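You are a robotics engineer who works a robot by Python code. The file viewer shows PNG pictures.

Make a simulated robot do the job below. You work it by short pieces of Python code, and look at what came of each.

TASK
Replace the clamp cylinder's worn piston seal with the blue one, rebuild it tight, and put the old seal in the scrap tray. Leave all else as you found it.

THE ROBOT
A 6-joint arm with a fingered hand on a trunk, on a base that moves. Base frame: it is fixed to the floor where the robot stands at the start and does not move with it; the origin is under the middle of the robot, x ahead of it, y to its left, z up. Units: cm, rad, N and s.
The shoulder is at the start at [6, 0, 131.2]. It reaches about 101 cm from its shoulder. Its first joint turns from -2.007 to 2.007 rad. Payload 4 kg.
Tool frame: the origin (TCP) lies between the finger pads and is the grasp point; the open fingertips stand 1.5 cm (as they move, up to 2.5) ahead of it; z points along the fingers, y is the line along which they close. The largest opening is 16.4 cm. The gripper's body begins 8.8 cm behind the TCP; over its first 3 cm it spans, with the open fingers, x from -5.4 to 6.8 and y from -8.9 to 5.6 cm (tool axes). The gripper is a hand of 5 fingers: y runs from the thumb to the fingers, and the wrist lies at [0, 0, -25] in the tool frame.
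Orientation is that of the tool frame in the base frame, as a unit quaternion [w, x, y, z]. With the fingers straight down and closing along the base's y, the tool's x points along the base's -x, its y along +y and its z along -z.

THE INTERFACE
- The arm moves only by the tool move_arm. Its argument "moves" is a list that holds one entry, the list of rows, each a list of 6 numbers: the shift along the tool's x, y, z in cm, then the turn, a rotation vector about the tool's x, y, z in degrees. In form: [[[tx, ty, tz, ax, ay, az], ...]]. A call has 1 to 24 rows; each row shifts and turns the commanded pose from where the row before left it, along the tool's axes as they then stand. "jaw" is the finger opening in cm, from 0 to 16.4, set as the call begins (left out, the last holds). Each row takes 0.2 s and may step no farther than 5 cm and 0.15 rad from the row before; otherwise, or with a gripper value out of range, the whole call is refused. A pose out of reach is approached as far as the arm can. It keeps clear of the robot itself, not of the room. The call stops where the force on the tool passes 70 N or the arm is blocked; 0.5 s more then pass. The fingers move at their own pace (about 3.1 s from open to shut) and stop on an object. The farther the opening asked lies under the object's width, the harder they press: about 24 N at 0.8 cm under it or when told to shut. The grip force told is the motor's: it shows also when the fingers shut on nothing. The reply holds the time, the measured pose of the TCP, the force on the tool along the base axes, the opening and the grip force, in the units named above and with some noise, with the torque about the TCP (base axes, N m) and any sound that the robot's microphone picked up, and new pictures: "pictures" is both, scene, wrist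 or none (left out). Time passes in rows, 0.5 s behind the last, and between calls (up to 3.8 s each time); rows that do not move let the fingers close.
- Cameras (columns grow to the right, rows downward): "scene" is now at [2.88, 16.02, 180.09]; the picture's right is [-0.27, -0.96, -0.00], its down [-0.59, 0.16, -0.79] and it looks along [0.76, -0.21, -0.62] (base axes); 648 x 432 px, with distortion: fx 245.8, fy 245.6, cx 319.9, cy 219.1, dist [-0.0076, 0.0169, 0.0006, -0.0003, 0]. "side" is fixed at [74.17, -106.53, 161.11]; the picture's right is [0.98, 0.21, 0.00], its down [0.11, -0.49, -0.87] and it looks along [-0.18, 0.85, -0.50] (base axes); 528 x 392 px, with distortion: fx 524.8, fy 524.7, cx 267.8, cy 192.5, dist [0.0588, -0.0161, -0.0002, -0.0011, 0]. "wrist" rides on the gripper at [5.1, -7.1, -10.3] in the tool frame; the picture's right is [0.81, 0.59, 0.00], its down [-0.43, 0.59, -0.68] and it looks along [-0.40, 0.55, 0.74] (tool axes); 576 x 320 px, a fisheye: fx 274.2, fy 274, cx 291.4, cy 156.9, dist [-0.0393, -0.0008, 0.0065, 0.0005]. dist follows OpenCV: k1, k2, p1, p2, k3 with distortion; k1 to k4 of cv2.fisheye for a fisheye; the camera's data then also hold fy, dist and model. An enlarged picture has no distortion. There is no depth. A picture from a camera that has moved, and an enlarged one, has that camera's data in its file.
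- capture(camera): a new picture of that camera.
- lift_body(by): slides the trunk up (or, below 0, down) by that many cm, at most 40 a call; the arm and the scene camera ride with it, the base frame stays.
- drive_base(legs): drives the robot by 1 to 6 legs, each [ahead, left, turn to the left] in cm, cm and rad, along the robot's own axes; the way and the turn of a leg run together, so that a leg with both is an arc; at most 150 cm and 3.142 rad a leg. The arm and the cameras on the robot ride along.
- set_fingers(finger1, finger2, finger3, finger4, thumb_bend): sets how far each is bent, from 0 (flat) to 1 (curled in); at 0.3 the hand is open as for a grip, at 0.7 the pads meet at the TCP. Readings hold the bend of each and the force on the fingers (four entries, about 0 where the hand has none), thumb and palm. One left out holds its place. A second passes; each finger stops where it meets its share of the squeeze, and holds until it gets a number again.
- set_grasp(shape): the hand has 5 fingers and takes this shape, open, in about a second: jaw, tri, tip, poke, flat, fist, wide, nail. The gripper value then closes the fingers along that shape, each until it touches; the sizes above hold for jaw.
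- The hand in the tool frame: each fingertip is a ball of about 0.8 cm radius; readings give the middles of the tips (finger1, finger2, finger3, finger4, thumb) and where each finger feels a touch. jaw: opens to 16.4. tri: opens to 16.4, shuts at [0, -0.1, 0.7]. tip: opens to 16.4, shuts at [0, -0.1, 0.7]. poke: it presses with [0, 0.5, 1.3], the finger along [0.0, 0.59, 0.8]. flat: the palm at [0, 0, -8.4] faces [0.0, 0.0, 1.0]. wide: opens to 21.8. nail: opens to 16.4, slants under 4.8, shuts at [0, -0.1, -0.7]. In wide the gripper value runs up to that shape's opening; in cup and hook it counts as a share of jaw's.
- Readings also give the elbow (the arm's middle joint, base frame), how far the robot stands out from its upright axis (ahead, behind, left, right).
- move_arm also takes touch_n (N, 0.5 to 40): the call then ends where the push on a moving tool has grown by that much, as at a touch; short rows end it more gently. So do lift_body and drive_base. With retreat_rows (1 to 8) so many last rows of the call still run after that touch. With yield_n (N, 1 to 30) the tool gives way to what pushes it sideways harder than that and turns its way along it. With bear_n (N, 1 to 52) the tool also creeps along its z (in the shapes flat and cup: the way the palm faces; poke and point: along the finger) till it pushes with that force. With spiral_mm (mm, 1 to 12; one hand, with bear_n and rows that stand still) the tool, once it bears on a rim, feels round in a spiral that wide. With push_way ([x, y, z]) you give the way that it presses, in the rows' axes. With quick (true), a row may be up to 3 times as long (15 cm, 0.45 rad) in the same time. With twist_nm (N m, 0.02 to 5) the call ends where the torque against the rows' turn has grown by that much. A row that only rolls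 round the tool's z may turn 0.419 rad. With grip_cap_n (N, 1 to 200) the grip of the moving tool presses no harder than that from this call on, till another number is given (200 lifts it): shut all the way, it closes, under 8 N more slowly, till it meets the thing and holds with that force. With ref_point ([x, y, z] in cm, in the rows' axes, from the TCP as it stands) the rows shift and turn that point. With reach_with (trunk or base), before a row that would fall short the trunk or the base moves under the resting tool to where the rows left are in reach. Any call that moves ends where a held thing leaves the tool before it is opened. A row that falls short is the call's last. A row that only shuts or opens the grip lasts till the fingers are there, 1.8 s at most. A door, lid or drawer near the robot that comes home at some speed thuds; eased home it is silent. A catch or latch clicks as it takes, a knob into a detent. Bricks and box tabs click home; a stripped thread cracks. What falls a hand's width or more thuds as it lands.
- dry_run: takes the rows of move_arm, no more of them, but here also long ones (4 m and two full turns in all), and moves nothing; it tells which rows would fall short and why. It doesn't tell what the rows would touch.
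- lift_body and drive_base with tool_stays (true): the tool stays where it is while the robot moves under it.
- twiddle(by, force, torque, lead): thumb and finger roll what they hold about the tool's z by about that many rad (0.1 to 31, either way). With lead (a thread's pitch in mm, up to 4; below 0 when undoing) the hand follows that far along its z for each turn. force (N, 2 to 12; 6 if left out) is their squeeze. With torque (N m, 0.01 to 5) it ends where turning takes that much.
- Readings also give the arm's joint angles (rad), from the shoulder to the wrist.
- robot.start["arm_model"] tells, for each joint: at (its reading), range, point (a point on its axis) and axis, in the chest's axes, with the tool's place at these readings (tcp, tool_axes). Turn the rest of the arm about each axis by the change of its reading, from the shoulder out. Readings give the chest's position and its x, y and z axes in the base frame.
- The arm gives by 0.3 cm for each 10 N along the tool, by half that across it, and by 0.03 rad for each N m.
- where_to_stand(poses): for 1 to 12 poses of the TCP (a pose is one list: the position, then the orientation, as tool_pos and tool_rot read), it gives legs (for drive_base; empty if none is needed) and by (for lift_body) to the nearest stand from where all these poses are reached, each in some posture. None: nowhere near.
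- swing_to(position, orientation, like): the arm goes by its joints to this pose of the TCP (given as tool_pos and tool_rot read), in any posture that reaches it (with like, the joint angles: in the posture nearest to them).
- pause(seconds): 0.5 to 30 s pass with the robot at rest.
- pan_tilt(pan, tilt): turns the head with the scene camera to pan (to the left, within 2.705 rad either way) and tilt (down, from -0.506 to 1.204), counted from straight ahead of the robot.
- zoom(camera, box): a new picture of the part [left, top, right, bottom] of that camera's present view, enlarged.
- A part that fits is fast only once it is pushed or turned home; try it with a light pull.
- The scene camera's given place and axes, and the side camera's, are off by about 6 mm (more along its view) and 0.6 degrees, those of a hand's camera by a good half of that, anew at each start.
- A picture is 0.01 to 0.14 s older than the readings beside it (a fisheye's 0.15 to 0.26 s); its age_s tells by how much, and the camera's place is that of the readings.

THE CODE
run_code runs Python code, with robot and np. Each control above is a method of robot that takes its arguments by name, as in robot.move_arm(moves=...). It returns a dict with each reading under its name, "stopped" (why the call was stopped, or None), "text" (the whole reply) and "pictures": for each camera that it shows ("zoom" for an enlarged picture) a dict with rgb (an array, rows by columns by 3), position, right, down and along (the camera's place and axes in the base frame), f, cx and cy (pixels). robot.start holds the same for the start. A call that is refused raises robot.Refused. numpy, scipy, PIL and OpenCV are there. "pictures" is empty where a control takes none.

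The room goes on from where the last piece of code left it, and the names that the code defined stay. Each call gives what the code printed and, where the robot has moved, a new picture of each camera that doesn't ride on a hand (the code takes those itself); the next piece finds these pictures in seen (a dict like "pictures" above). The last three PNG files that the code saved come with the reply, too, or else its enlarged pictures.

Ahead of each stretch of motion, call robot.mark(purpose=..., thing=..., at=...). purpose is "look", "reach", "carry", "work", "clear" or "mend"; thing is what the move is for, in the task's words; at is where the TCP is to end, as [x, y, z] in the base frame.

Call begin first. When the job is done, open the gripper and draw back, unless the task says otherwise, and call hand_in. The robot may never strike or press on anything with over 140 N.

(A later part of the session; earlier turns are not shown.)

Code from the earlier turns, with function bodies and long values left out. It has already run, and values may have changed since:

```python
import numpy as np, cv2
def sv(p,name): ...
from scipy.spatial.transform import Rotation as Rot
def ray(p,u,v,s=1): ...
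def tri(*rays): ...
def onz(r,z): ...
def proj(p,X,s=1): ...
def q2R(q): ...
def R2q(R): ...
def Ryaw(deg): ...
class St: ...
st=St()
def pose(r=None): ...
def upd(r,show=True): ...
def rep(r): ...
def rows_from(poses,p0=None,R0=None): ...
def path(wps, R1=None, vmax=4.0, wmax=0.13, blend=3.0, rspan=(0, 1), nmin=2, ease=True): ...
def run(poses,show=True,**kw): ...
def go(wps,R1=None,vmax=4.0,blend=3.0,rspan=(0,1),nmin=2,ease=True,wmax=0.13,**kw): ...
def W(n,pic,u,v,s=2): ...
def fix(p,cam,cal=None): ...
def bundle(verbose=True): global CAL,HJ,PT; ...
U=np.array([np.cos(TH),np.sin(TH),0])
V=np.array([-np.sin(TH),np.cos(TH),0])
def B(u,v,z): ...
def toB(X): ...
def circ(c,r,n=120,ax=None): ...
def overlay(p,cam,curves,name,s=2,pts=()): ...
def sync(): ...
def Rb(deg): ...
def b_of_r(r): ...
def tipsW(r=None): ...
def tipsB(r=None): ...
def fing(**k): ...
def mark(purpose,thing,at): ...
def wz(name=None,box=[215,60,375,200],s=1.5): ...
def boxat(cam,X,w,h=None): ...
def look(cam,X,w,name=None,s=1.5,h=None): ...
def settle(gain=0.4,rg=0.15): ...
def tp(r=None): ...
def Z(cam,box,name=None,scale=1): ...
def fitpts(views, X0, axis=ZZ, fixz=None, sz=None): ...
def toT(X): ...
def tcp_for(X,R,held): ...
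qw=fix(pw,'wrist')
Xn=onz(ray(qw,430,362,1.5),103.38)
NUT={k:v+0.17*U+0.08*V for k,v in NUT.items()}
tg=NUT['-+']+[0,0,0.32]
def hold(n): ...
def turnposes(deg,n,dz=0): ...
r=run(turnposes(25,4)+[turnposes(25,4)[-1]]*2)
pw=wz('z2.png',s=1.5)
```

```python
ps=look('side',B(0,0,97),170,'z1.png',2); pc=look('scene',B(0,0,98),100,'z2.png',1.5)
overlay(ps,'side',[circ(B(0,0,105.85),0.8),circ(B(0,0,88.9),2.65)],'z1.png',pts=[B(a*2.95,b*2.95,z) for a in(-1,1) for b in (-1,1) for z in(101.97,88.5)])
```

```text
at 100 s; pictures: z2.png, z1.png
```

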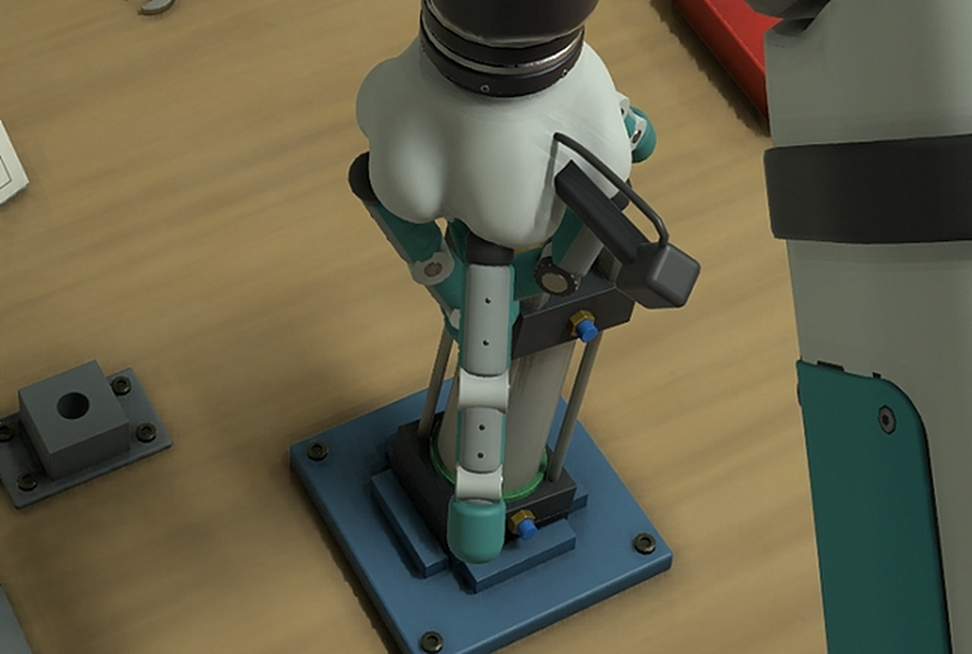

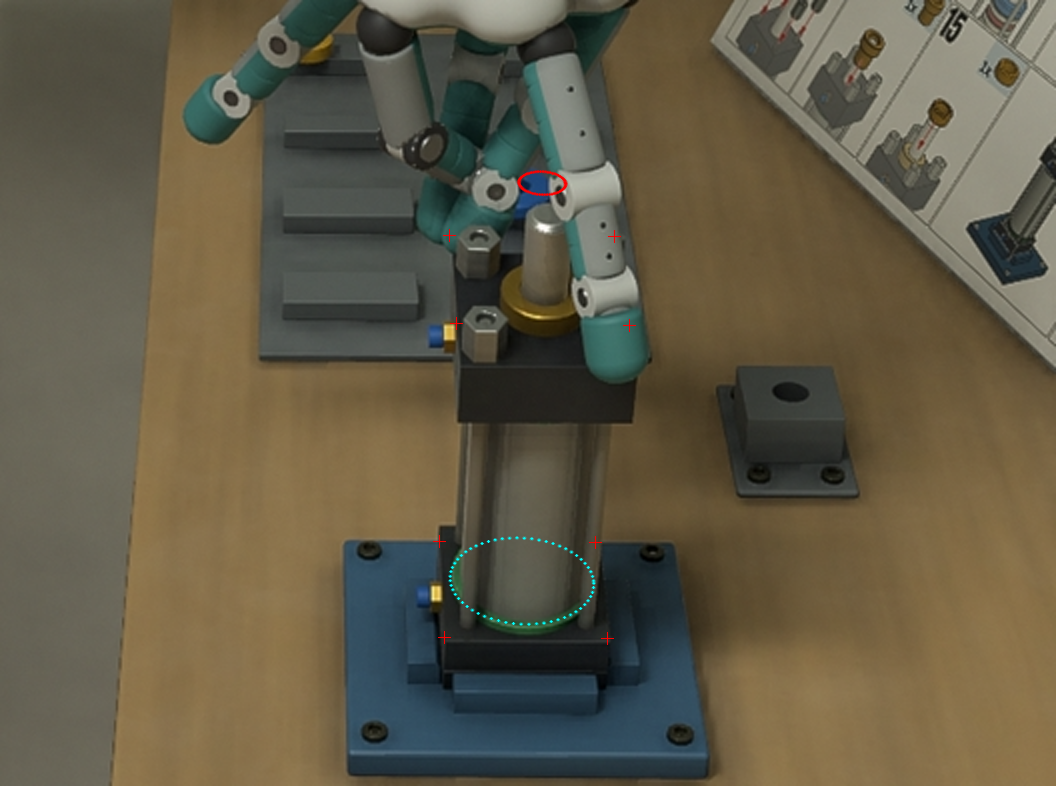

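```python
mark('mend','clamp cylinder',st.cp+2.6*V)
sync()
r=go([st.cp+2.7*V-0.3*U],vmax=0.25); tp()
ps=look('side',B(0,0,97),170,'z1.png',2); pw=wz('z2.png',s=1.5)
overlay(ps,'side',[circ(B(0,0,105.85),0.8),circ(B(0,0,88.9),2.65)],'z1.png',pts=[B(a*2.95,b*2.95,z) for a in(-1,1) for b in (-1,1) for z in(101.97,88.5)])
```

```text
t=104.1 pos=[ 59.79  -5.44 103.51] d=[-0.152 -0.197 -0.06 ] rot_err=[0. 0. 0.] F=[0.6, -0.2, 0.2] M=[0.04, 0.01, 0.01] w=0.0 g=24.0 ff=[0.0, 0.0, 0.0, 0.0, 0.0, 0.1] stop=None
   > joints allow a turn about the tool's z of: [4.014, -1.92]
  bend [0.0, 0.71, 0.72, 0.0, 0.72] tips [[11.05, -3.53, -0.78], [0.59, -0.71, 0.66], [-0.58, -0.68, 0.59], [-11.17, -3.55, -0.99], [0.0, 0.93, -0.14]]
at 106 s; pictures: scene, side, z2.png, z1.png
```

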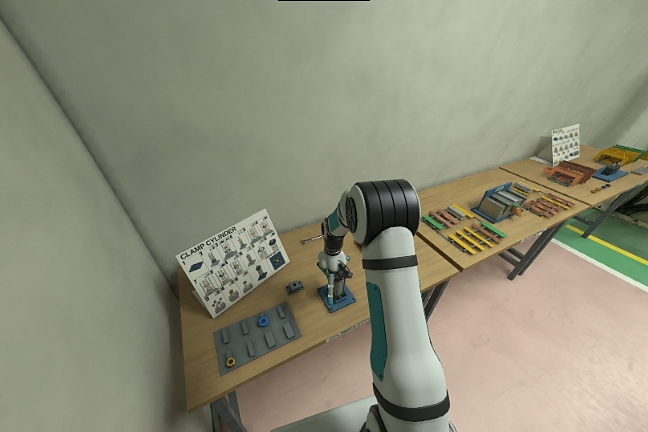

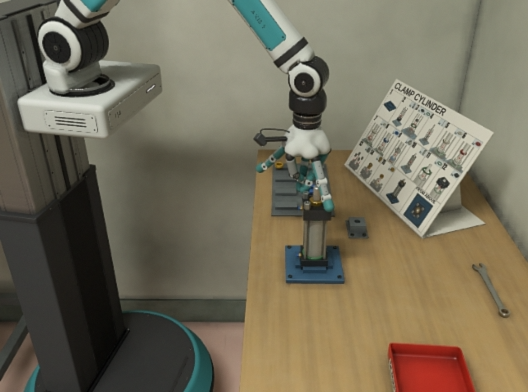

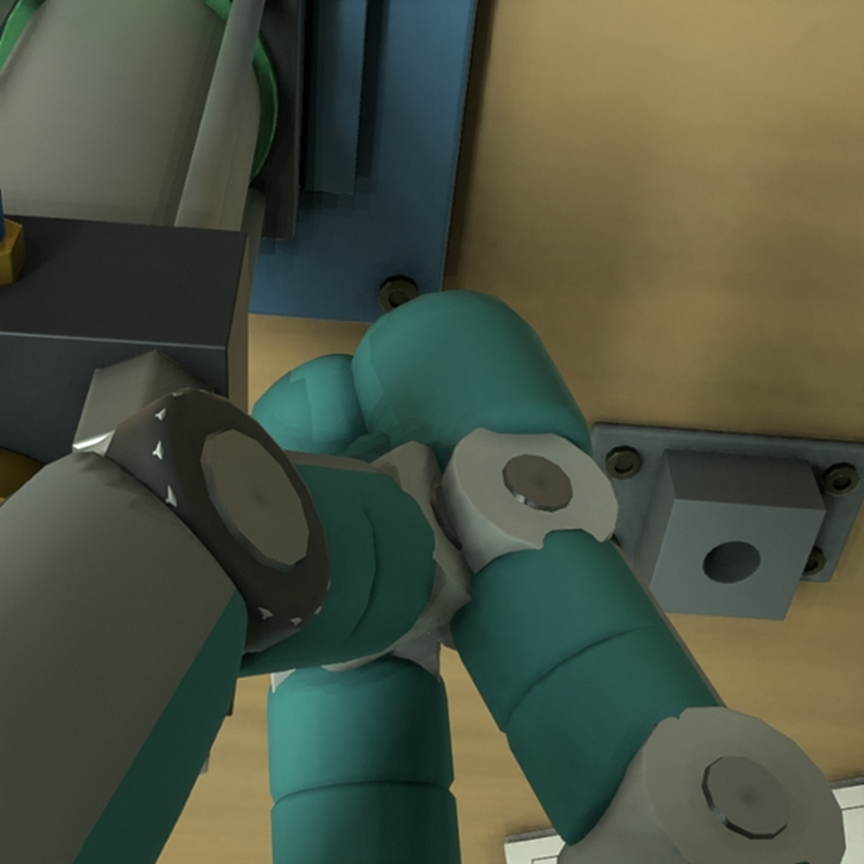

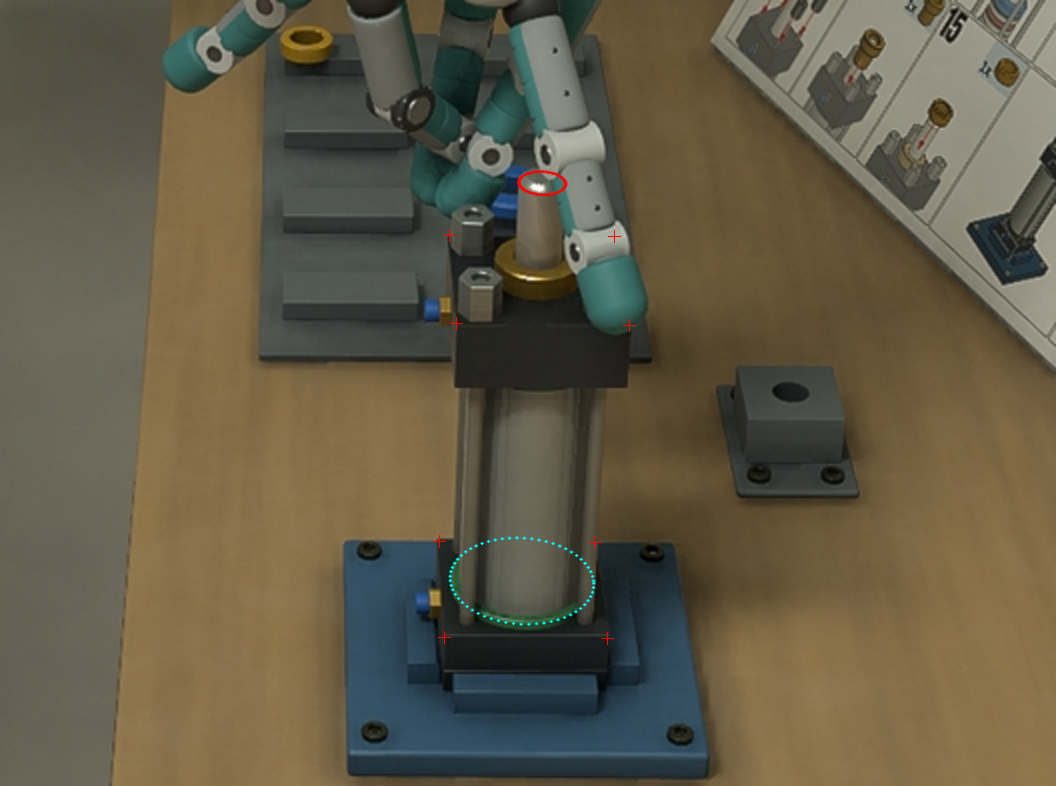

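```python
tg=B(0.9,0,104.6)
mark('reach','rod bushing',B(0.9,0,103.6))
fing(finger1=0.54,finger2=0.585,finger3=0.05,thumb_bend=0.585)
sync()
r=go([st.cp+[0,0,5.3],tg+[0,0,4.2],tg],Rb(-18),vmax=1.6,blend=1.8,rspan=(0.15,0.7),grip_cap_n=30); tp(); print(tipsB())
pw=wz('z1.png',s=1.5)
```

```text
t=108.3 pos=[ 59.8   -5.44 103.51] d=[-0.142 -0.197 -0.06 ] rot_err=[0. 0. 0.] F=[0.5, -0.1, 0.2] M=[0.0, 0.0, -0.02] w=6.7 g=0.1 ff=[0.1, 0.0, 0.0, 0.0, 0.1, 0.0] stop=None
   > mean force: [0.04, -0.03, 0.03]
  bend [0.35, 0.74, 0.75, 0.0, 0.91] tips [[7.52, -2.45, 1.05], [0.45, -1.14, 0.33], [-0.51, -1.1, 0.2], [-11.11, -3.62, -0.85], [-0.09, 0.3, -0.78]]
t=112.0 pos=[ 64.08  -9.56 104.84] d=[-0.016  0.142  0.24 ] rot_err=[-0.24 -0.1   0.06] F=[-0.2, -0.4, -0.3] M=[0.01, -0.03, 0.02] w=2.85 g=0.1 ff=[0.0, 0.0, 0.1, 0.1, 0.0, 0.0] stop=None
   > joints allow a turn about the tool's z of: [4.538, -1.396]
  bend [0.54, 0.59, 0.23, 0.0, 0.58] tips [[3.78, -1.31, 0.73], [1.83, 2.64, 0.53], [-5.77, 7.92, 0.31], [-11.11, -3.62, -0.85], [-0.03, -3.32, 0.76]]
[[ -3.087   0.057 104.107]
 [ -0.015   3.215 104.296]
 [  8.841   5.899 104.512]
 [ 10.366  -6.719 105.729]
 [ -0.081  -3.029 104.093]]
at 112 s; pictures: scene, side, z1.png
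```

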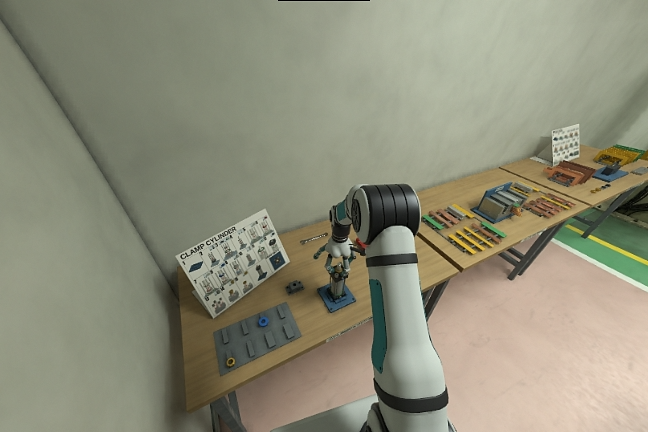

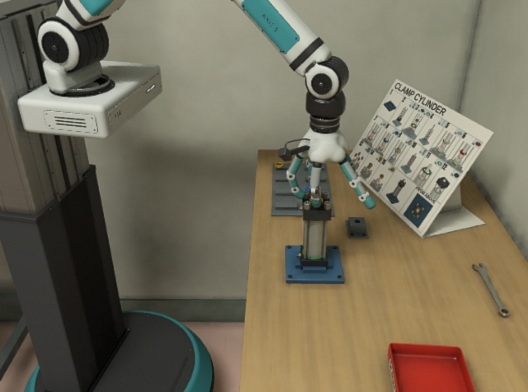

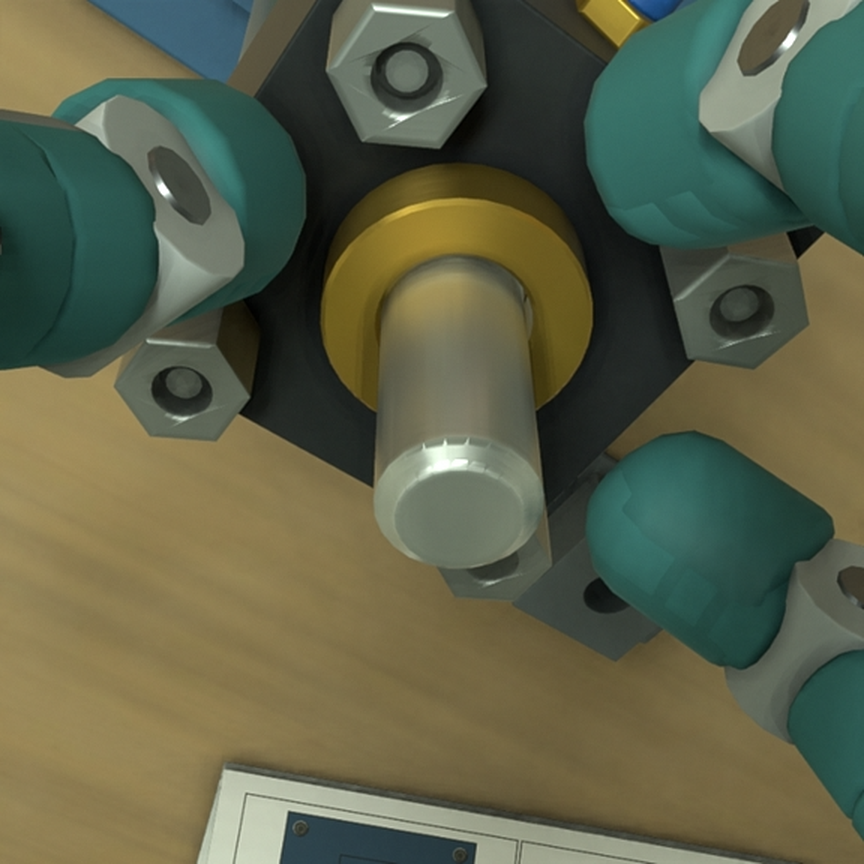

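```python
qw=fix(pw,'wrist')
ds=[toB(onz(ray(qw,u,v,1.5),103.38))-[2.155*a,2.155*b,103.38] for (u,v,a,b) in [(406,75,-1,-1),(181,391,1,-1),(741,312,-1,1)]]; print(ds, toB(onz(ray(qw,459,518,1.5),106.07)))
d=np.mean(ds,0); settle(0.7)
tg=B(0.9+d[0],d[1],103.55)
r=go([tg],Rb(-18),vmax=0.6); print(tipsB())
r=fing(finger1=0.592,finger2=0.652,thumb_bend=0.652)
mark('work','rod bushing',tg+[0,0,1.3])
r=run(hold(2)+path([st.cp+[0,0,1.4]],vmax=0.5)); tp(); print(tipsB())
pw=wz('z1.png',s=1.5); pc=look('scene',B(0,0,104),50,'z2.png',1.5); ps=look('side',B(0,0,104),70,'z3.png',1.5)
```

```text
[array([0.124, 0.086, 0.   ]), array([0.143, 0.151, 0.   ]), array([0.084, 0.087, 0.   ])] [  0.165   0.171 106.07 ]
t=113.2 pos=[ 64.24  -9.5  103.69] d=[0.05  0.073 0.14 ] rot_err=[-0.11  0.01  0.06] F=[0.1, 0.3, 0.7] M=[0.02, -0.03, -0.01] w=2.84 g=0.1 ff=[0.0, 0.1, 0.0, 0.1, 0.0, 0.0] stop=None
   > joints allow a turn about the tool's z of: [4.538, -1.396]
[[ -2.919   0.086 102.962]
 [  0.106   3.196 102.985]
 [ 10.459   6.995 104.622]
 [ 10.536  -6.694 104.548]
 [  0.087  -3.    102.937]]
t=114.6 pos=[ 64.27  -9.5  103.72] d=[0.08  0.073 0.17 ] rot_err=[-0.34  0.02  0.18] F=[0.1, -0.8, 1.8] M=[0.06, 0.1, 0.03] w=1.61 g=1.2 ff=[0.0, 1.4, 0.0, 0.0, 1.6, 0.0] stop=None
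   > mean force: [0.06, -0.52, 5.47]
   > touch: [-, [0.85, 1.2, 0.76], -, -, [0.1, -1.57, 0.81]]
  bend [0.59, 0.65, 0.04, 0.0, 0.65] tips [[2.84, -0.99, 0.62], [1.0, 1.54, 0.76], [-6.86, 9.57, -1.0], [-11.11, -3.62, -0.85], [-0.04, -1.86, 0.71]]
t=116.5 pos=[ 64.16  -9.5  104.61] d=[-0.03   0.073 -0.34 ] rot_err=[-0.24 -0.1   0.06] F=[0.9, -0.3, 0.2] M=[0.0, 0.0, 0.01] w=1.55 g=0.0 ff=[0.0, 0.0, 0.1, 0.0, 0.1, 0.0] stop=stopped in row 7: the held thing left the tool; the commanded pose is now the measured one
   > joints allow a turn about the tool's z of: [4.538, -1.396]
   > stopped in row 7: the held thing left the tool; the commanded pose is now the measured one
  bend [0.59, 0.65, 0.04, 0.0, 0.65] tips [[2.98, -0.98, 0.7], [1.06, 1.55, 0.58], [-6.86, 9.57, -1.0], [-11.11, -3.62, -0.85], [0.02, -1.86, 0.58]]
[[ -2.134   0.168 103.907]
 [  0.472   1.984 104.022]
 [ 10.475   7.182 105.588]
 [ 10.457  -6.676 105.499]
 [  0.411  -1.58  104.037]]
at 116 s; pictures: scene, side, z1.png, z2.png, z3.png
```

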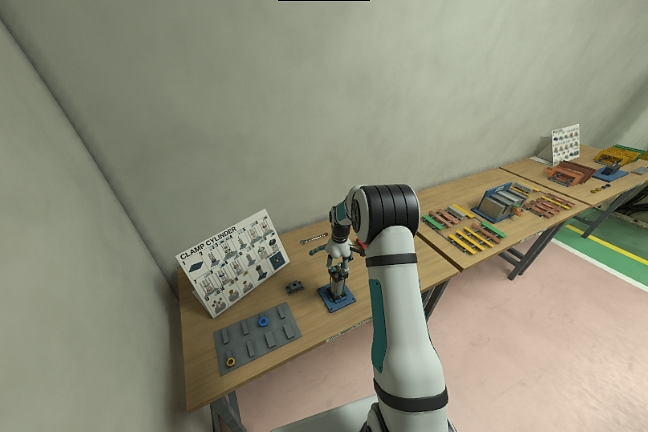

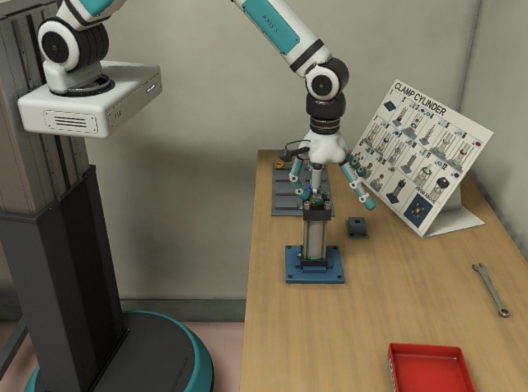

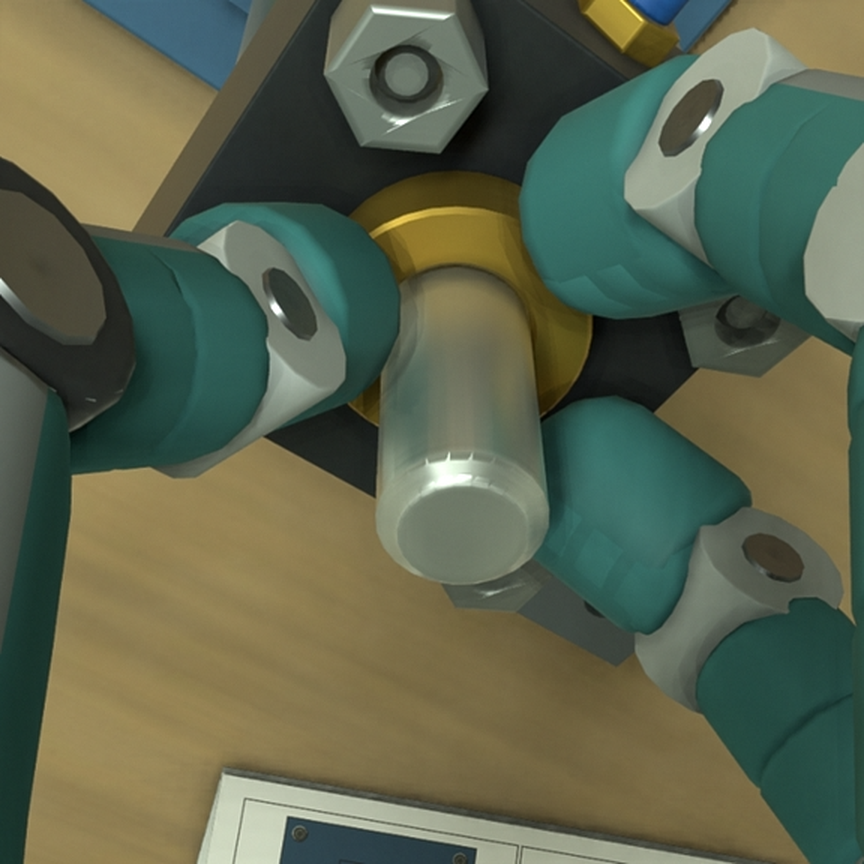

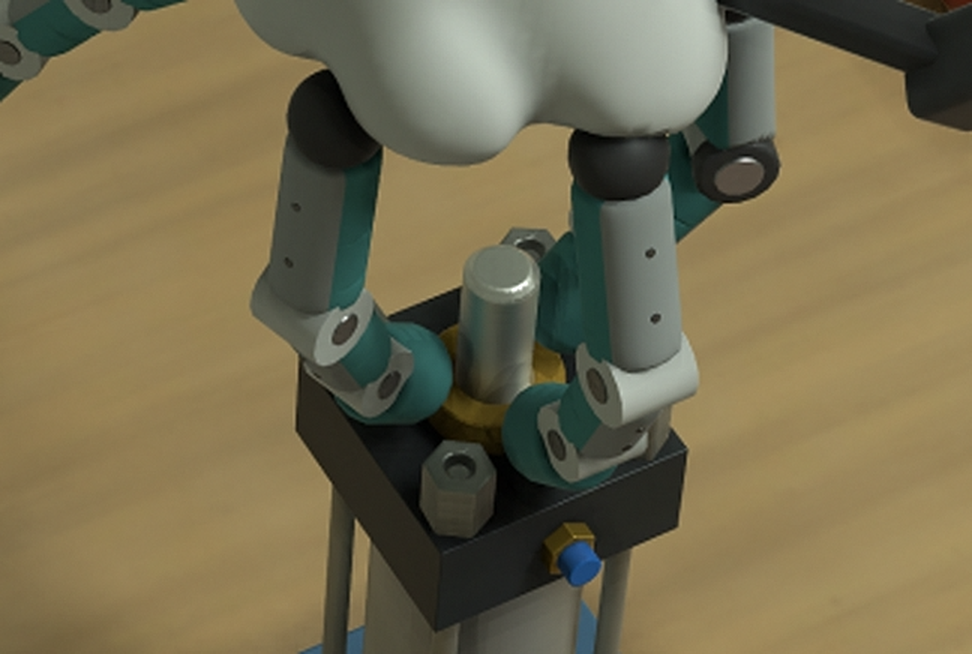

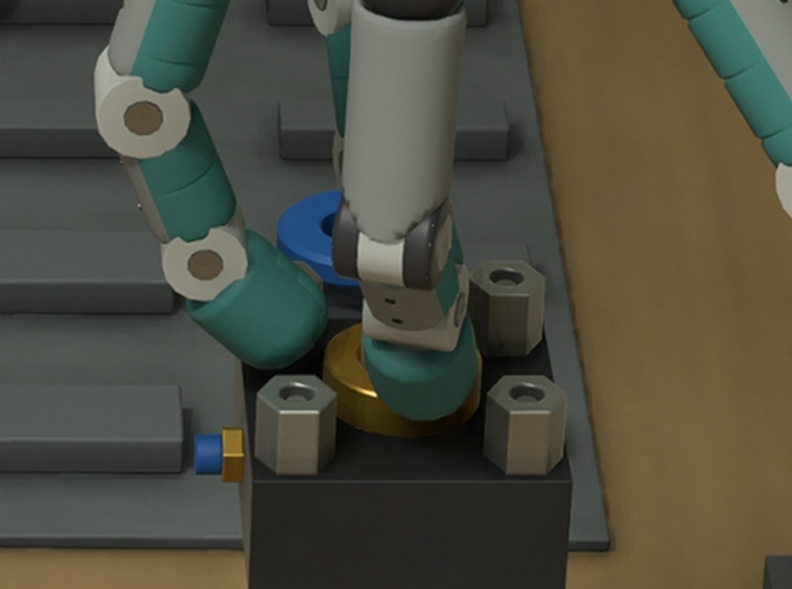

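```python
tg=B(0.85+d[0],d[1],103.3)
mark('mend','rod bushing',tg)
r=fing(finger1=0.565,finger2=0.605,thumb_bend=0.605)
r=go([tg],Rb(-18),vmax=0.6); print(tipsB())
r=fing(finger1=0.625,finger2=0.685,thumb_bend=0.685)
r=run(hold(4)); tp(); print(tipsB())
pw=wz('z1.png',s=1.5); ps=look('side',B(0,0,104),70,'z3.png',1.5)
```

```text
t=118.0 pos=[ 64.32  -9.56 104.39] d=[ 0.16 -0.06 -0.22] rot_err=[-0.24 -0.1   0.06] F=[-0.9, -0.2, 0.2] M=[-0.01, 0.01, 0.0] w=2.41 g=0.0 ff=[0.0, 0.0, 0.0, 0.0, 0.1, 0.1] stop=None
   > mean force: [0.05, -0.04, -0.11]
  bend [0.56, 0.6, 0.04, 0.0, 0.6] tips [[3.48, -1.15, 0.71], [1.73, 2.26, 0.61], [-6.86, 9.57, -1.0], [-11.11, -3.62, -0.85], [-0.06, -2.88, 0.63]]
t=119.3 pos=[ 64.33  -9.66 103.63] d=[ 0.189 -0.077  0.33 ] rot_err=[-0.33  0.25  0.18] F=[-2.2, -0.6, 12.9] M=[-0.05, 0.26, -0.01] w=2.43 g=0.5 ff=[0.2, 1.0, 0.0, 0.0, 0.4, 0.1] stop=None
   > touch: [[3.51, -1.1, 1.61], [1.56, 2.2, 1.39], -, -, [0.16, -3.01, 1.65]]
   > joints allow a turn about the tool's z of: [4.538, -1.396]
[[ -2.54   -0.13  102.91 ]
 [  0.179   2.673 103.012]
 [ 10.603   7.011 104.545]
 [ 10.611  -6.848 104.462]
 [  0.196  -2.795 102.908]]
t=120.6 pos=[ 64.42  -9.86 104.06] d=[ 0.279 -0.277  0.76 ] rot_err=[-0.45  0.14  0.06] F=[-2.0, -4.8, 38.8] M=[-0.45, 0.17, 0.1] w=1.1 g=4.2 ff=[3.2, 3.5, 0.1, 0.1, 2.4, 0.0] stop=None
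   > mean force: [-0.15, -2.25, 16.52]
   > touch: [[2.58, -0.94, 1.3], [1.06, 1.33, 1.31], -, -, [0.33, -1.42, 1.42]]
  bend [0.6, 0.64, 0.04, 0.0, 0.67] tips [[2.67, -1.09, 0.76], [0.82, 1.52, 0.92], [-6.86, 9.57, -1.0], [-11.11, -3.62, -0.85], [0.1, -1.28, 0.58]]
t=122.2 pos=[ 64.38  -9.76 104.11] d=[ 0.239 -0.177  0.81 ] rot_err=[-0.58 -0.08 -0.17] F=[-2.0, -4.1, 21.2] M=[-0.31, 0.1, 0.0] w=1.02 g=20.1 ff=[7.9, 8.2, 0.0, 0.0, 23.5, 0.1] stop=None
   > mean force: [-2.67, -3.8, 21.09]
   > touch: [[2.37, -0.4, 1.32], [0.91, 1.39, 1.54], -, -, [0.09, -1.1, 1.3]]
   > joints allow a turn about the tool's z of: [4.538, -1.396]
  bend [0.62, 0.64, 0.04, 0.0, 0.69] tips [[2.4, -0.49, 0.55], [0.68, 1.62, 0.97], [-6.86, 9.57, -1.0], [-11.11, -3.62, -0.85], [-0.02, -1.12, 0.77]]
[[ -1.267   0.164 103.559]
 [  1.025   1.628 103.122]
 [ 10.669   6.851 105.033]
 [ 10.595  -7.007 105.024]
 [  0.836  -1.191 103.351]]
at 122 s; pictures: scene, side, z1.png, z3.png
```

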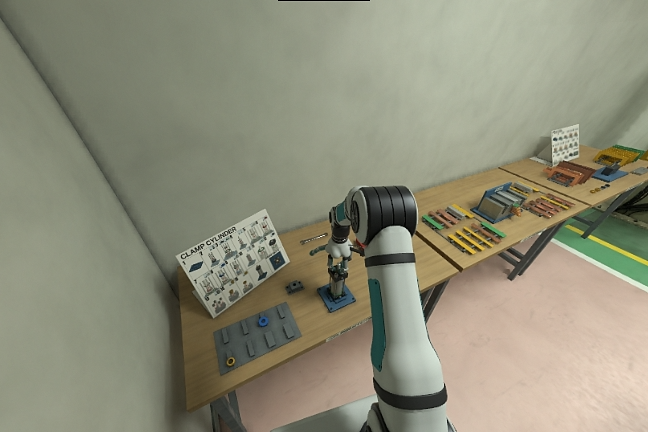

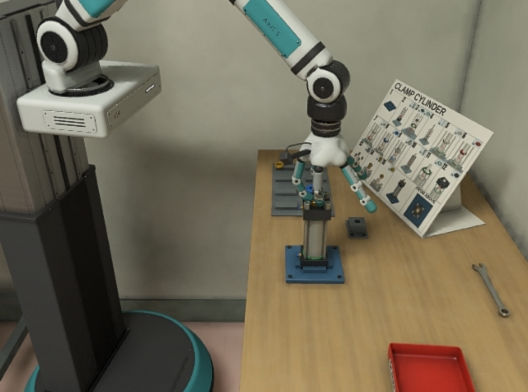

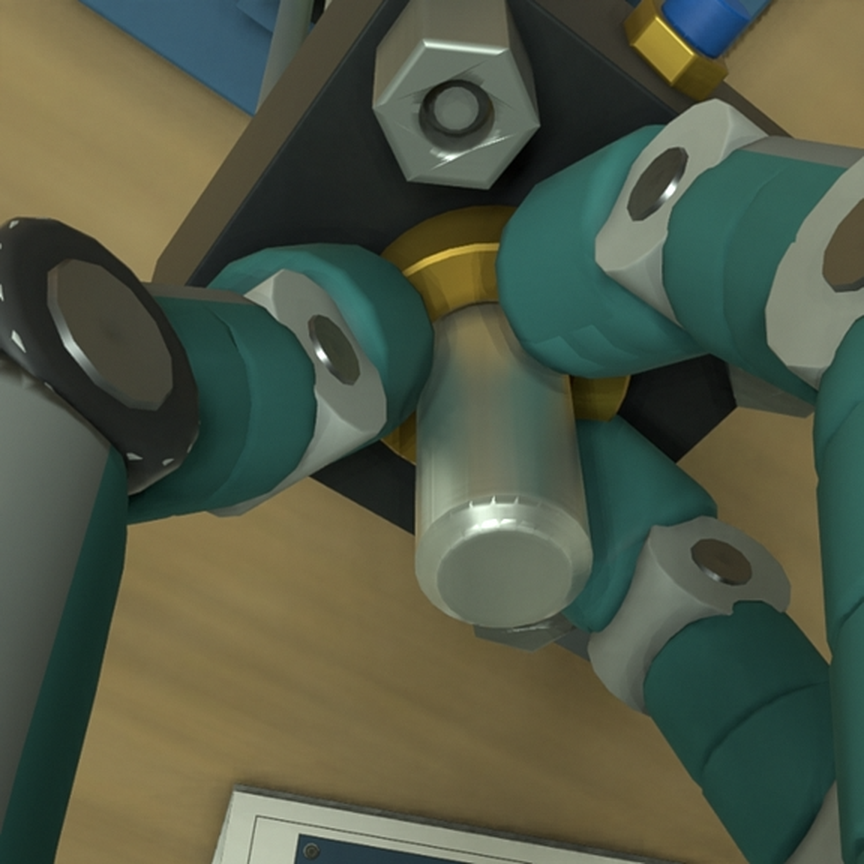

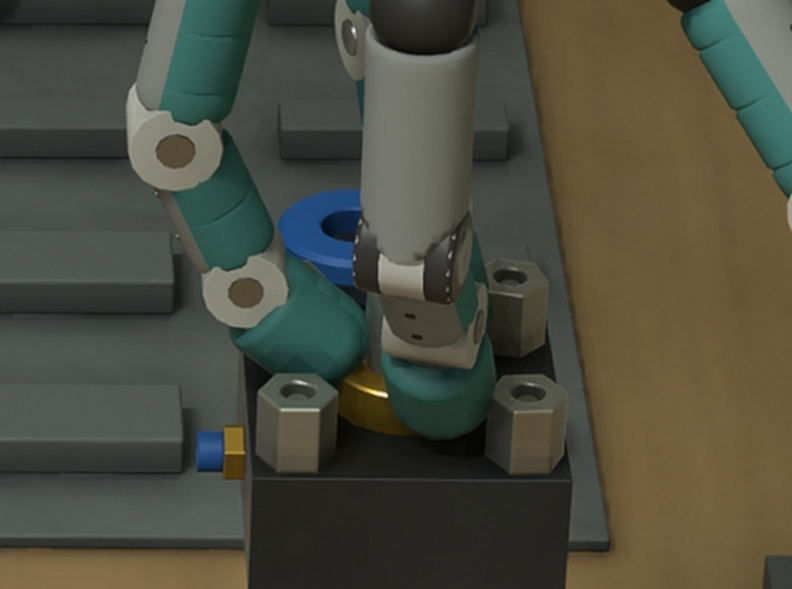

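```python
mark('clear','rod bushing',B(1,0,108.3))
r=fing(finger1=0.5,finger2=0.59,thumb_bend=0.59)
sync()
N0=B(2.155+0.12,2.155+0.1,103.38)
r=go([st.cp+[0,0,4.7]],Rb(-5),vmax=2.0,rspan=(0.4,1))
mark('reach','tie-rod nut',N0+[0,0,0.4])
r=go([N0+[0,0,4.8],N0+[0,0,2.2]],Rb(6),vmax=0.8,blend=1.0,jaw=2.15,rspan=(0,0.5),grip_cap_n=10); tp(); print(r['shape'])
pw=wz('z1.png',s=1.5); ps=look('side',B(0,0,104),70,'z3.png',1.5)
```

```text
t=123.5 pos=[ 64.37  -9.53 103.49] d=[0.229 0.053 0.19 ] rot_err=[0.12 0.11 0.06] F=[0.3, 1.3, 12.0] M=[0.29, 0.13, 0.07] w=3.41 g=1.1 ff=[0.1, 1.7, 0.0, 0.1, 0.2, 0.0] stop=None
   > mean force: [-0.98, -0.02, 15.41]
   > touch: [-, [1.87, 2.4, 1.49], -, -, -]
  bend [0.5, 0.58, 0.04, 0.0, 0.59] tips [[4.52, -1.39, 0.72], [1.87, 2.6, 0.59], [-6.86, 9.57, -1.0], [-11.11, -3.62, -0.85], [0.03, -3.03, 0.73]]
t=125.0 pos=[ 64.29  -9.7  107.77] d=[-0.08 -0.17 -0.42] rot_err=[-0.34 -0.02  0.14] F=[0.2, -0.2, 0.2] M=[-0.01, -0.02, -0.01] w=3.4 g=0.1 ff=[0.1, 0.0, 0.0, 0.1, 0.1, 0.0] stop=None
   > joints allow a turn about the tool's z of: [4.712, -1.047]
t=127.2 pos=[ 64.89  -7.27 105.15] d=[-0.108 -0.05  -0.43 ] rot_err=[-0.36  0.06 -0.38] F=[0.8, -0.1, -0.5] M=[-0.01, -0.02, 0.02] w=2.5 g=4.3 ff=[0.0, 0.1, 0.0, 0.0, 0.0, 0.0] stop=None
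   > joints allow a turn about the tool's z of: [4.887, -0.873]
  bend [0.0, 0.65, 0.61, 0.0, 0.64] tips [[11.17, -3.67, -1.11], [1.03, 1.49, 0.75], [-1.53, 2.15, 0.73], [-11.11, -3.62, -0.85], [-0.05, -1.85, 0.58]]
tip
at 127 s; pictures: scene, side, z1.png, z3.png
```

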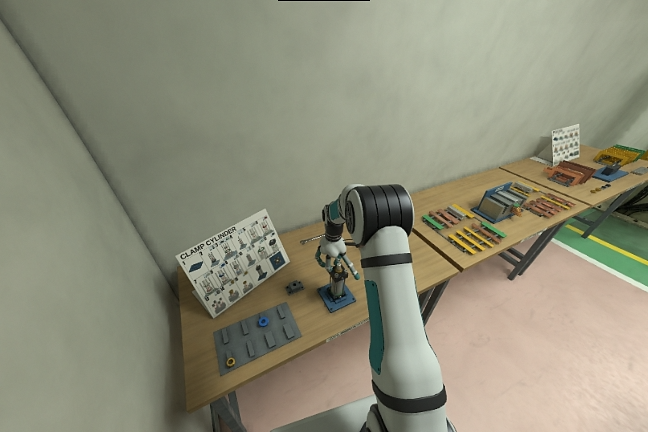

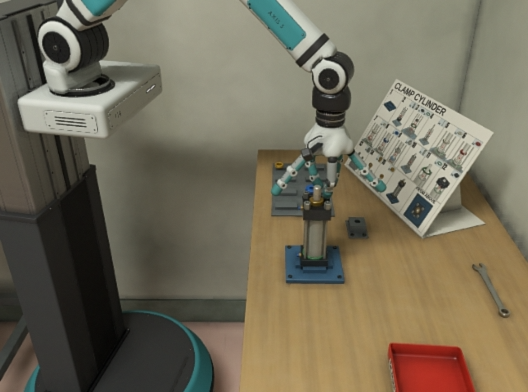

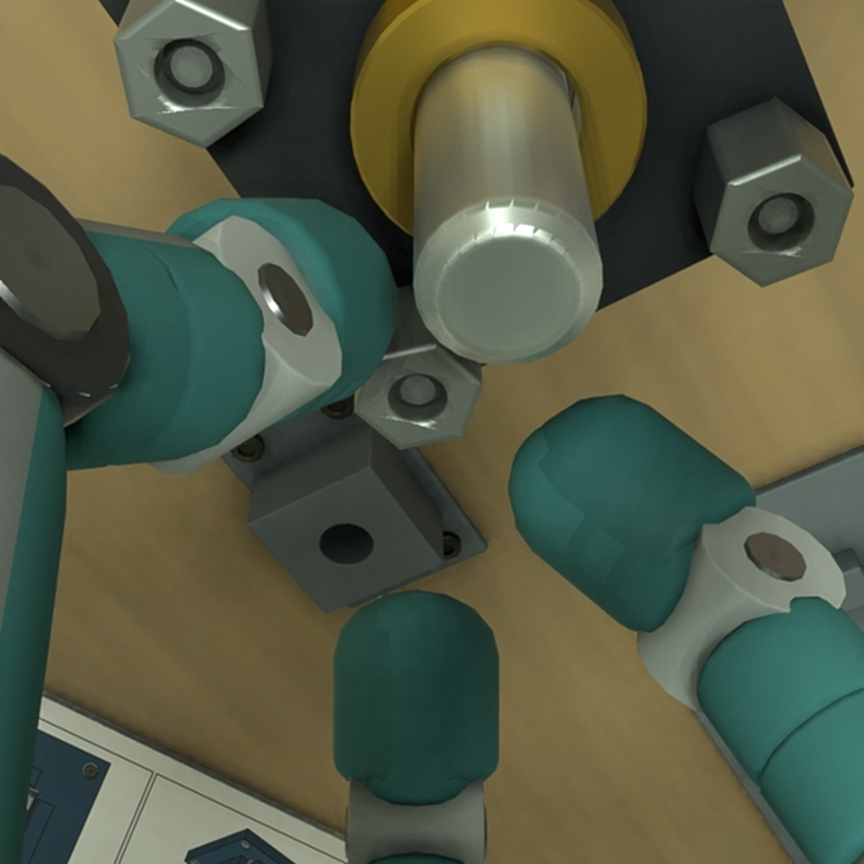

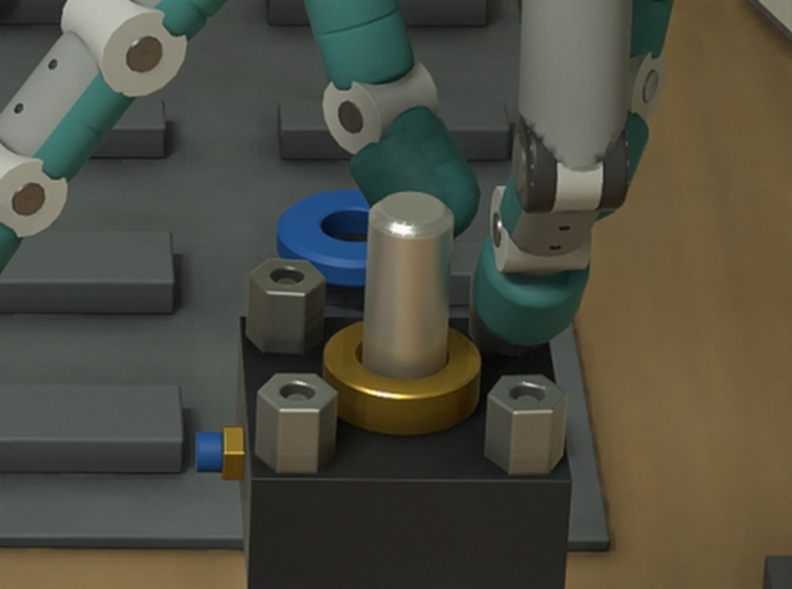

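```python
qw=fix(pw,'wrist')
ds=[toB(onz(ray(qw,u,v,1.5),103.38))-[2.155*a,2.155*b,103.38] for (u,v,a,b) in [(418,396,1,1),(189,72,1,-1),(781,221,-1,1)]]; print(ds)
Xn=onz(ray(qw,418,396,1.5),103.38)
settle(1.0,0.3)
mark('reach','tie-rod nut',Xn+[0,0,0.4])
r=go([Xn+[0,0,0.38]],Rb(5),vmax=0.6); print(toB(pose()[0]))
r=run(hold(3),jaw=0); tp()
pw=wz('z1.png',s=1.5)
```

```text
[array([0.025, 0.067, 0.   ]), array([0.036, 0.072, 0.   ]), array([0.026, 0.074, 0.   ])]
t=128.3 pos=[ 65.    -7.3  103.82] d=[ 0.088 -0.029  0.06 ] rot_err=[-0.37  0.18  0.15] F=[-0.1, 1.1, -0.2] M=[0.0, -0.01, -0.03] w=2.15 g=0.0 ff=[0.0, 0.0, 0.0, 0.1, 0.0, 0.0] stop=None
   > joints allow a turn about the tool's z of: [4.887, -1.047]
[  2.261   2.176 103.82 ]
t=130.1 pos=[ 64.97  -7.32 103.82] d=[ 0.058 -0.049  0.06 ] rot_err=[-0.36  0.06  0.15] F=[0.2, -0.7, -0.1] M=[0.03, -0.01, -0.01] w=0.61 g=7.7 ff=[0.0, 2.8, 4.6, 0.0, 6.5, 0.0] stop=None
   > mean force: [-0.47, 0.09, 0.93]
   > touch: [-, [0.36, 0.46, 0.58], [-0.5, 0.7, 0.59], -, [-0.1, -0.76, 0.63]]
   > joints allow a turn about the tool's z of: [4.887, -1.047]
  bend [0.14, 0.7, 0.69, 0.14, 0.69] tips [[10.43, -3.47, -0.41], [0.45, 0.74, 0.62], [-0.68, 0.93, 0.62], [-10.29, -3.29, -0.27], [0.06, -0.99, 0.61]]
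at 130 s; pictures: scene, side, z1.png
```

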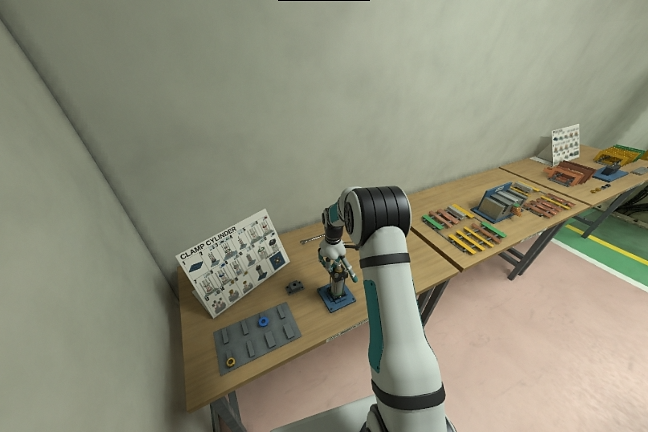

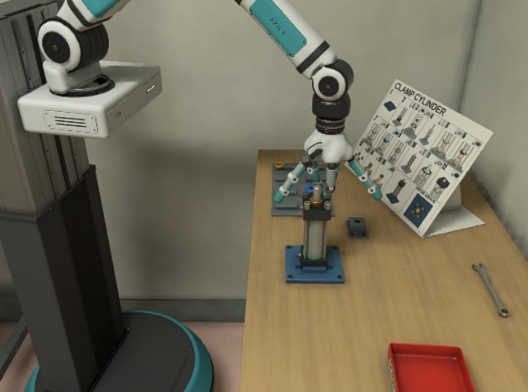

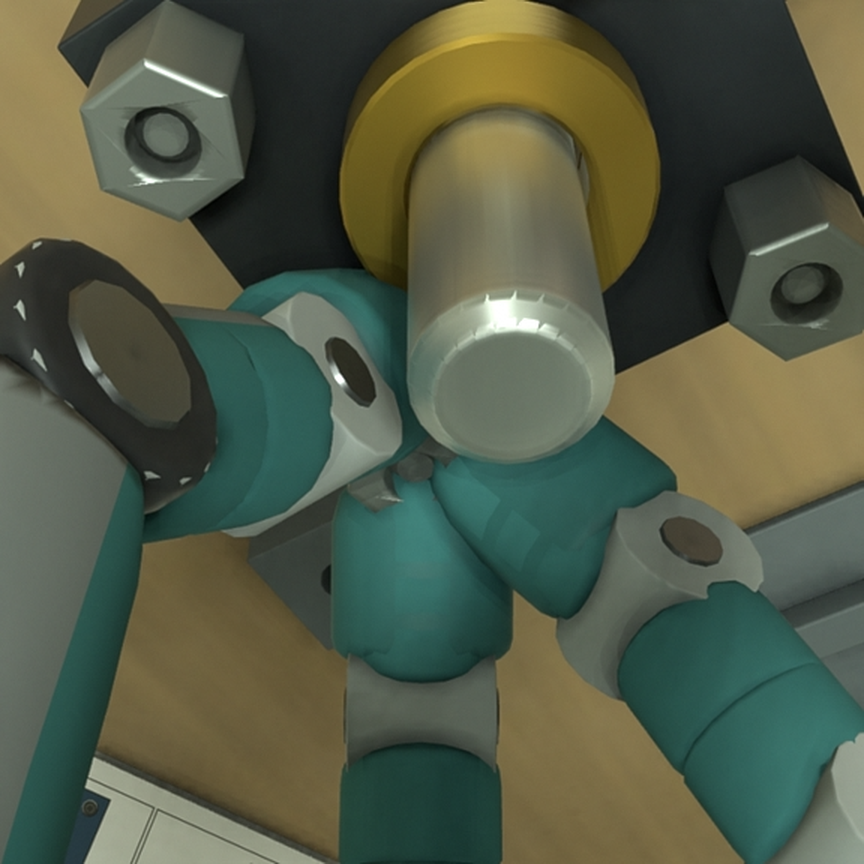

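```python
mark('work','tie-rod nut',st.cp)
for i in range(3):
    r=run(turnposes(17,2)); tp()
    if r['stopped']: break
pw=wz('z1.png',s=1.5); ps=look('side',B(0,0,104),70,'z3.png',1.5)
```

```text
t=131.2 pos=[ 65.14  -7.3  103.7 ] d=[ 0.228 -0.029 -0.06 ] rot_err=[-0.15 -0.29  0.32] F=[1.6, -0.5, -0.4] M=[-0.02, -0.01, -0.01] w=0.61 g=7.2 ff=[0.0, 3.8, 3.2, 0.0, 6.2, 0.0] stop=None
   > touch: [-, [0.43, 0.57, 0.62], [-0.47, 0.43, 0.58], -, [0.09, -0.74, 0.56]]
   > joints allow a turn about the tool's z of: [5.236, -0.698]
  bend [0.25, 0.69, 0.7, 0.2, 0.69] tips [[9.17, -3.04, 0.38], [0.49, 0.9, 0.63], [-0.58, 0.72, 0.56], [-9.52, -3.09, 0.32], [0.06, -0.99, 0.61]]
t=132.1 pos=[ 65.09  -7.29 103.71] d=[ 0.178 -0.019 -0.05 ] rot_err=[ 0.    0.   -0.09] F=[1.4, 2.5, -0.2] M=[0.03, 0.01, -0.05] w=0.55 g=9.7 ff=[0.0, 6.5, 5.8, 0.0, 7.8, 0.1] stop=None
   > touch: [-, [0.42, 0.75, 0.72], [-0.26, 0.58, 0.72], -, [-0.01, -0.63, 0.61]]
   > joints allow a turn about the tool's z of: [5.585, -0.349]
  bend [0.27, 0.69, 0.7, 0.2, 0.69] tips [[8.92, -2.86, 0.58], [0.41, 1.02, 0.56], [-0.67, 0.69, 0.6], [-9.52, -3.09, 0.32], [0.06, -0.99, 0.61]]
t=132.9 pos=[ 64.82  -7.14 103.73] d=[-0.092  0.131 -0.03 ] rot_err=[-0.06  0.1  -0.24] F=[2.5, 2.6, 0.4] M=[0.06, 0.03, -0.13] w=0.55 g=10.0 ff=[0.0, 8.8, 6.5, 0.1, 10.1, 0.0] stop=None
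   > touch: [-, [0.32, 0.83, 0.84], [-0.37, 0.55, 0.8], -, [-0.16, -0.58, 0.68]]
   > joints allow a turn about the tool's z of: [5.76, 0.0]
  bend [0.27, 0.69, 0.7, 0.2, 0.69] tips [[8.92, -2.86, 0.58], [0.29, 0.98, 0.55], [-0.67, 0.69, 0.6], [-9.52, -3.09, 0.32], [0.06, -0.99, 0.61]]
at 133 s; pictures: scene, side, z1.png, z3.png
```

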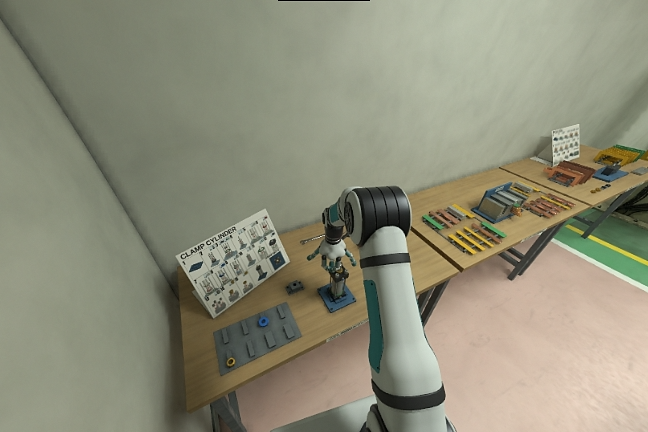

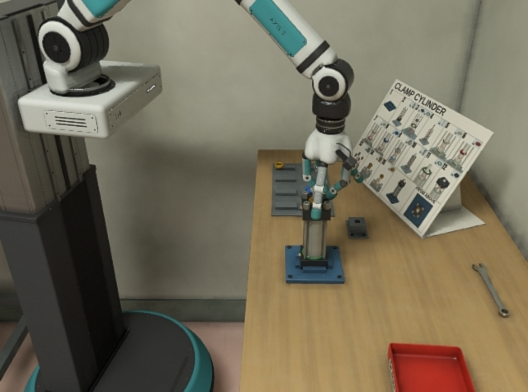

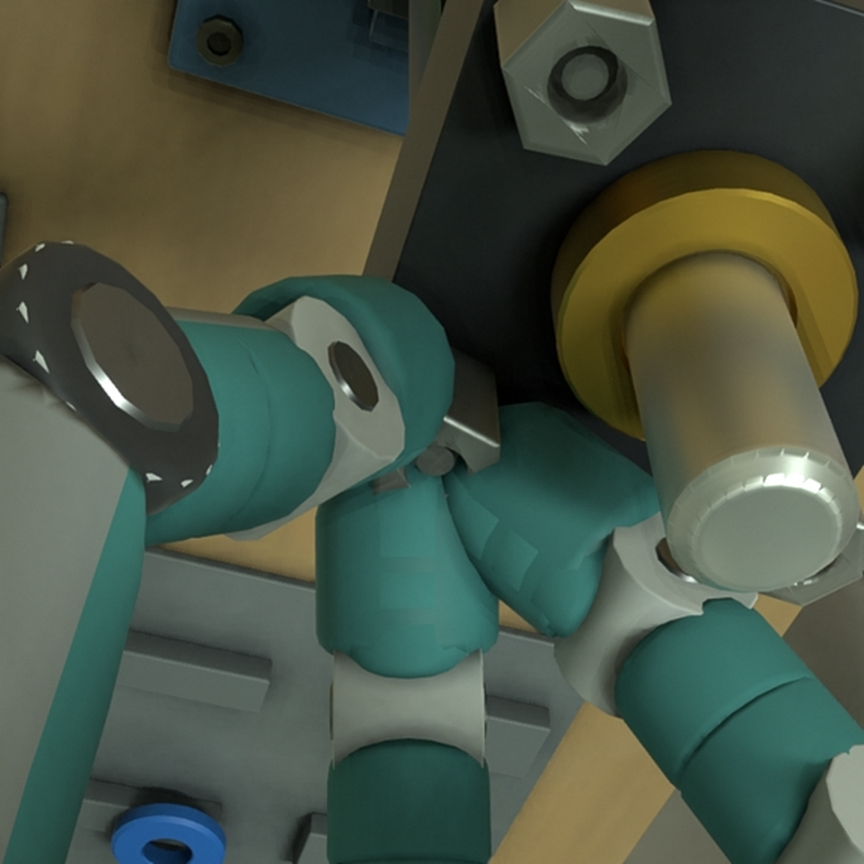

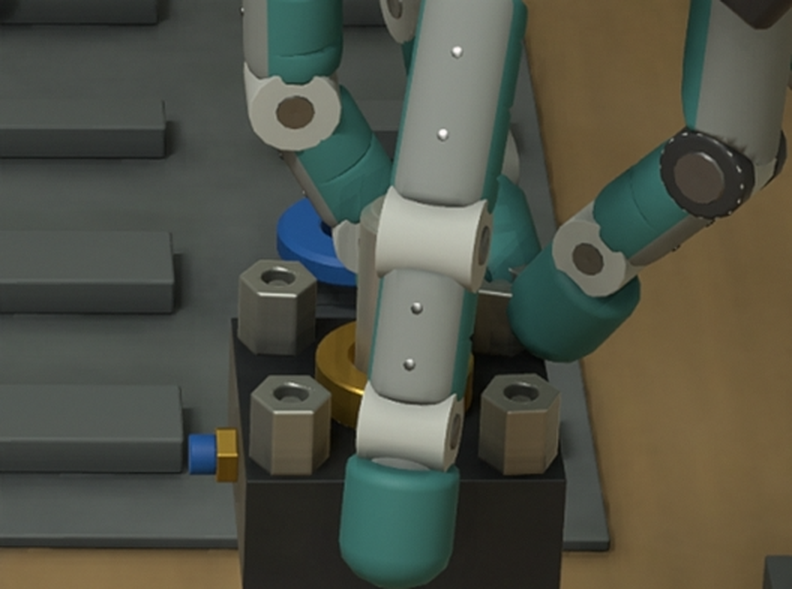

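```python
qw=fix(pw,'wrist')
def edge(q,a,b,z,s):
    A=toB(onz(ray(q,*a,s),z));Bq=toB(onz(ray(q,*b,s),z)); return np.degrees(np.arctan2(*(Bq-A)[1::-1]))%60,np.linalg.norm(Bq-A)
print(edge(qw,(440,417),(499,446),103.38,1.5), edge(qw,(524,147),(604,164),103.38,1.5),edge(qw,(604,164),(671,103),103.38,1.5))
p2=Z('wrist',[265,100,325,160],'z1.png',1.5); p3=look('scene',B(2.2,2.2,103.5),30,'z2.png',1.5);p4=look('side',B(2.2,2.2,103),40,'z3.png',1.5)
```

```text
(np.float64(49.15858309601913), np.float64(0.7116593263571039)) (np.float64(7.477850122464304), np.float64(0.7260822066061039)) (np.float64(6.599447817717262), np.float64(0.7537322134753437))
at 133 s; pictures: z1.png, z2.png, z3.png
```

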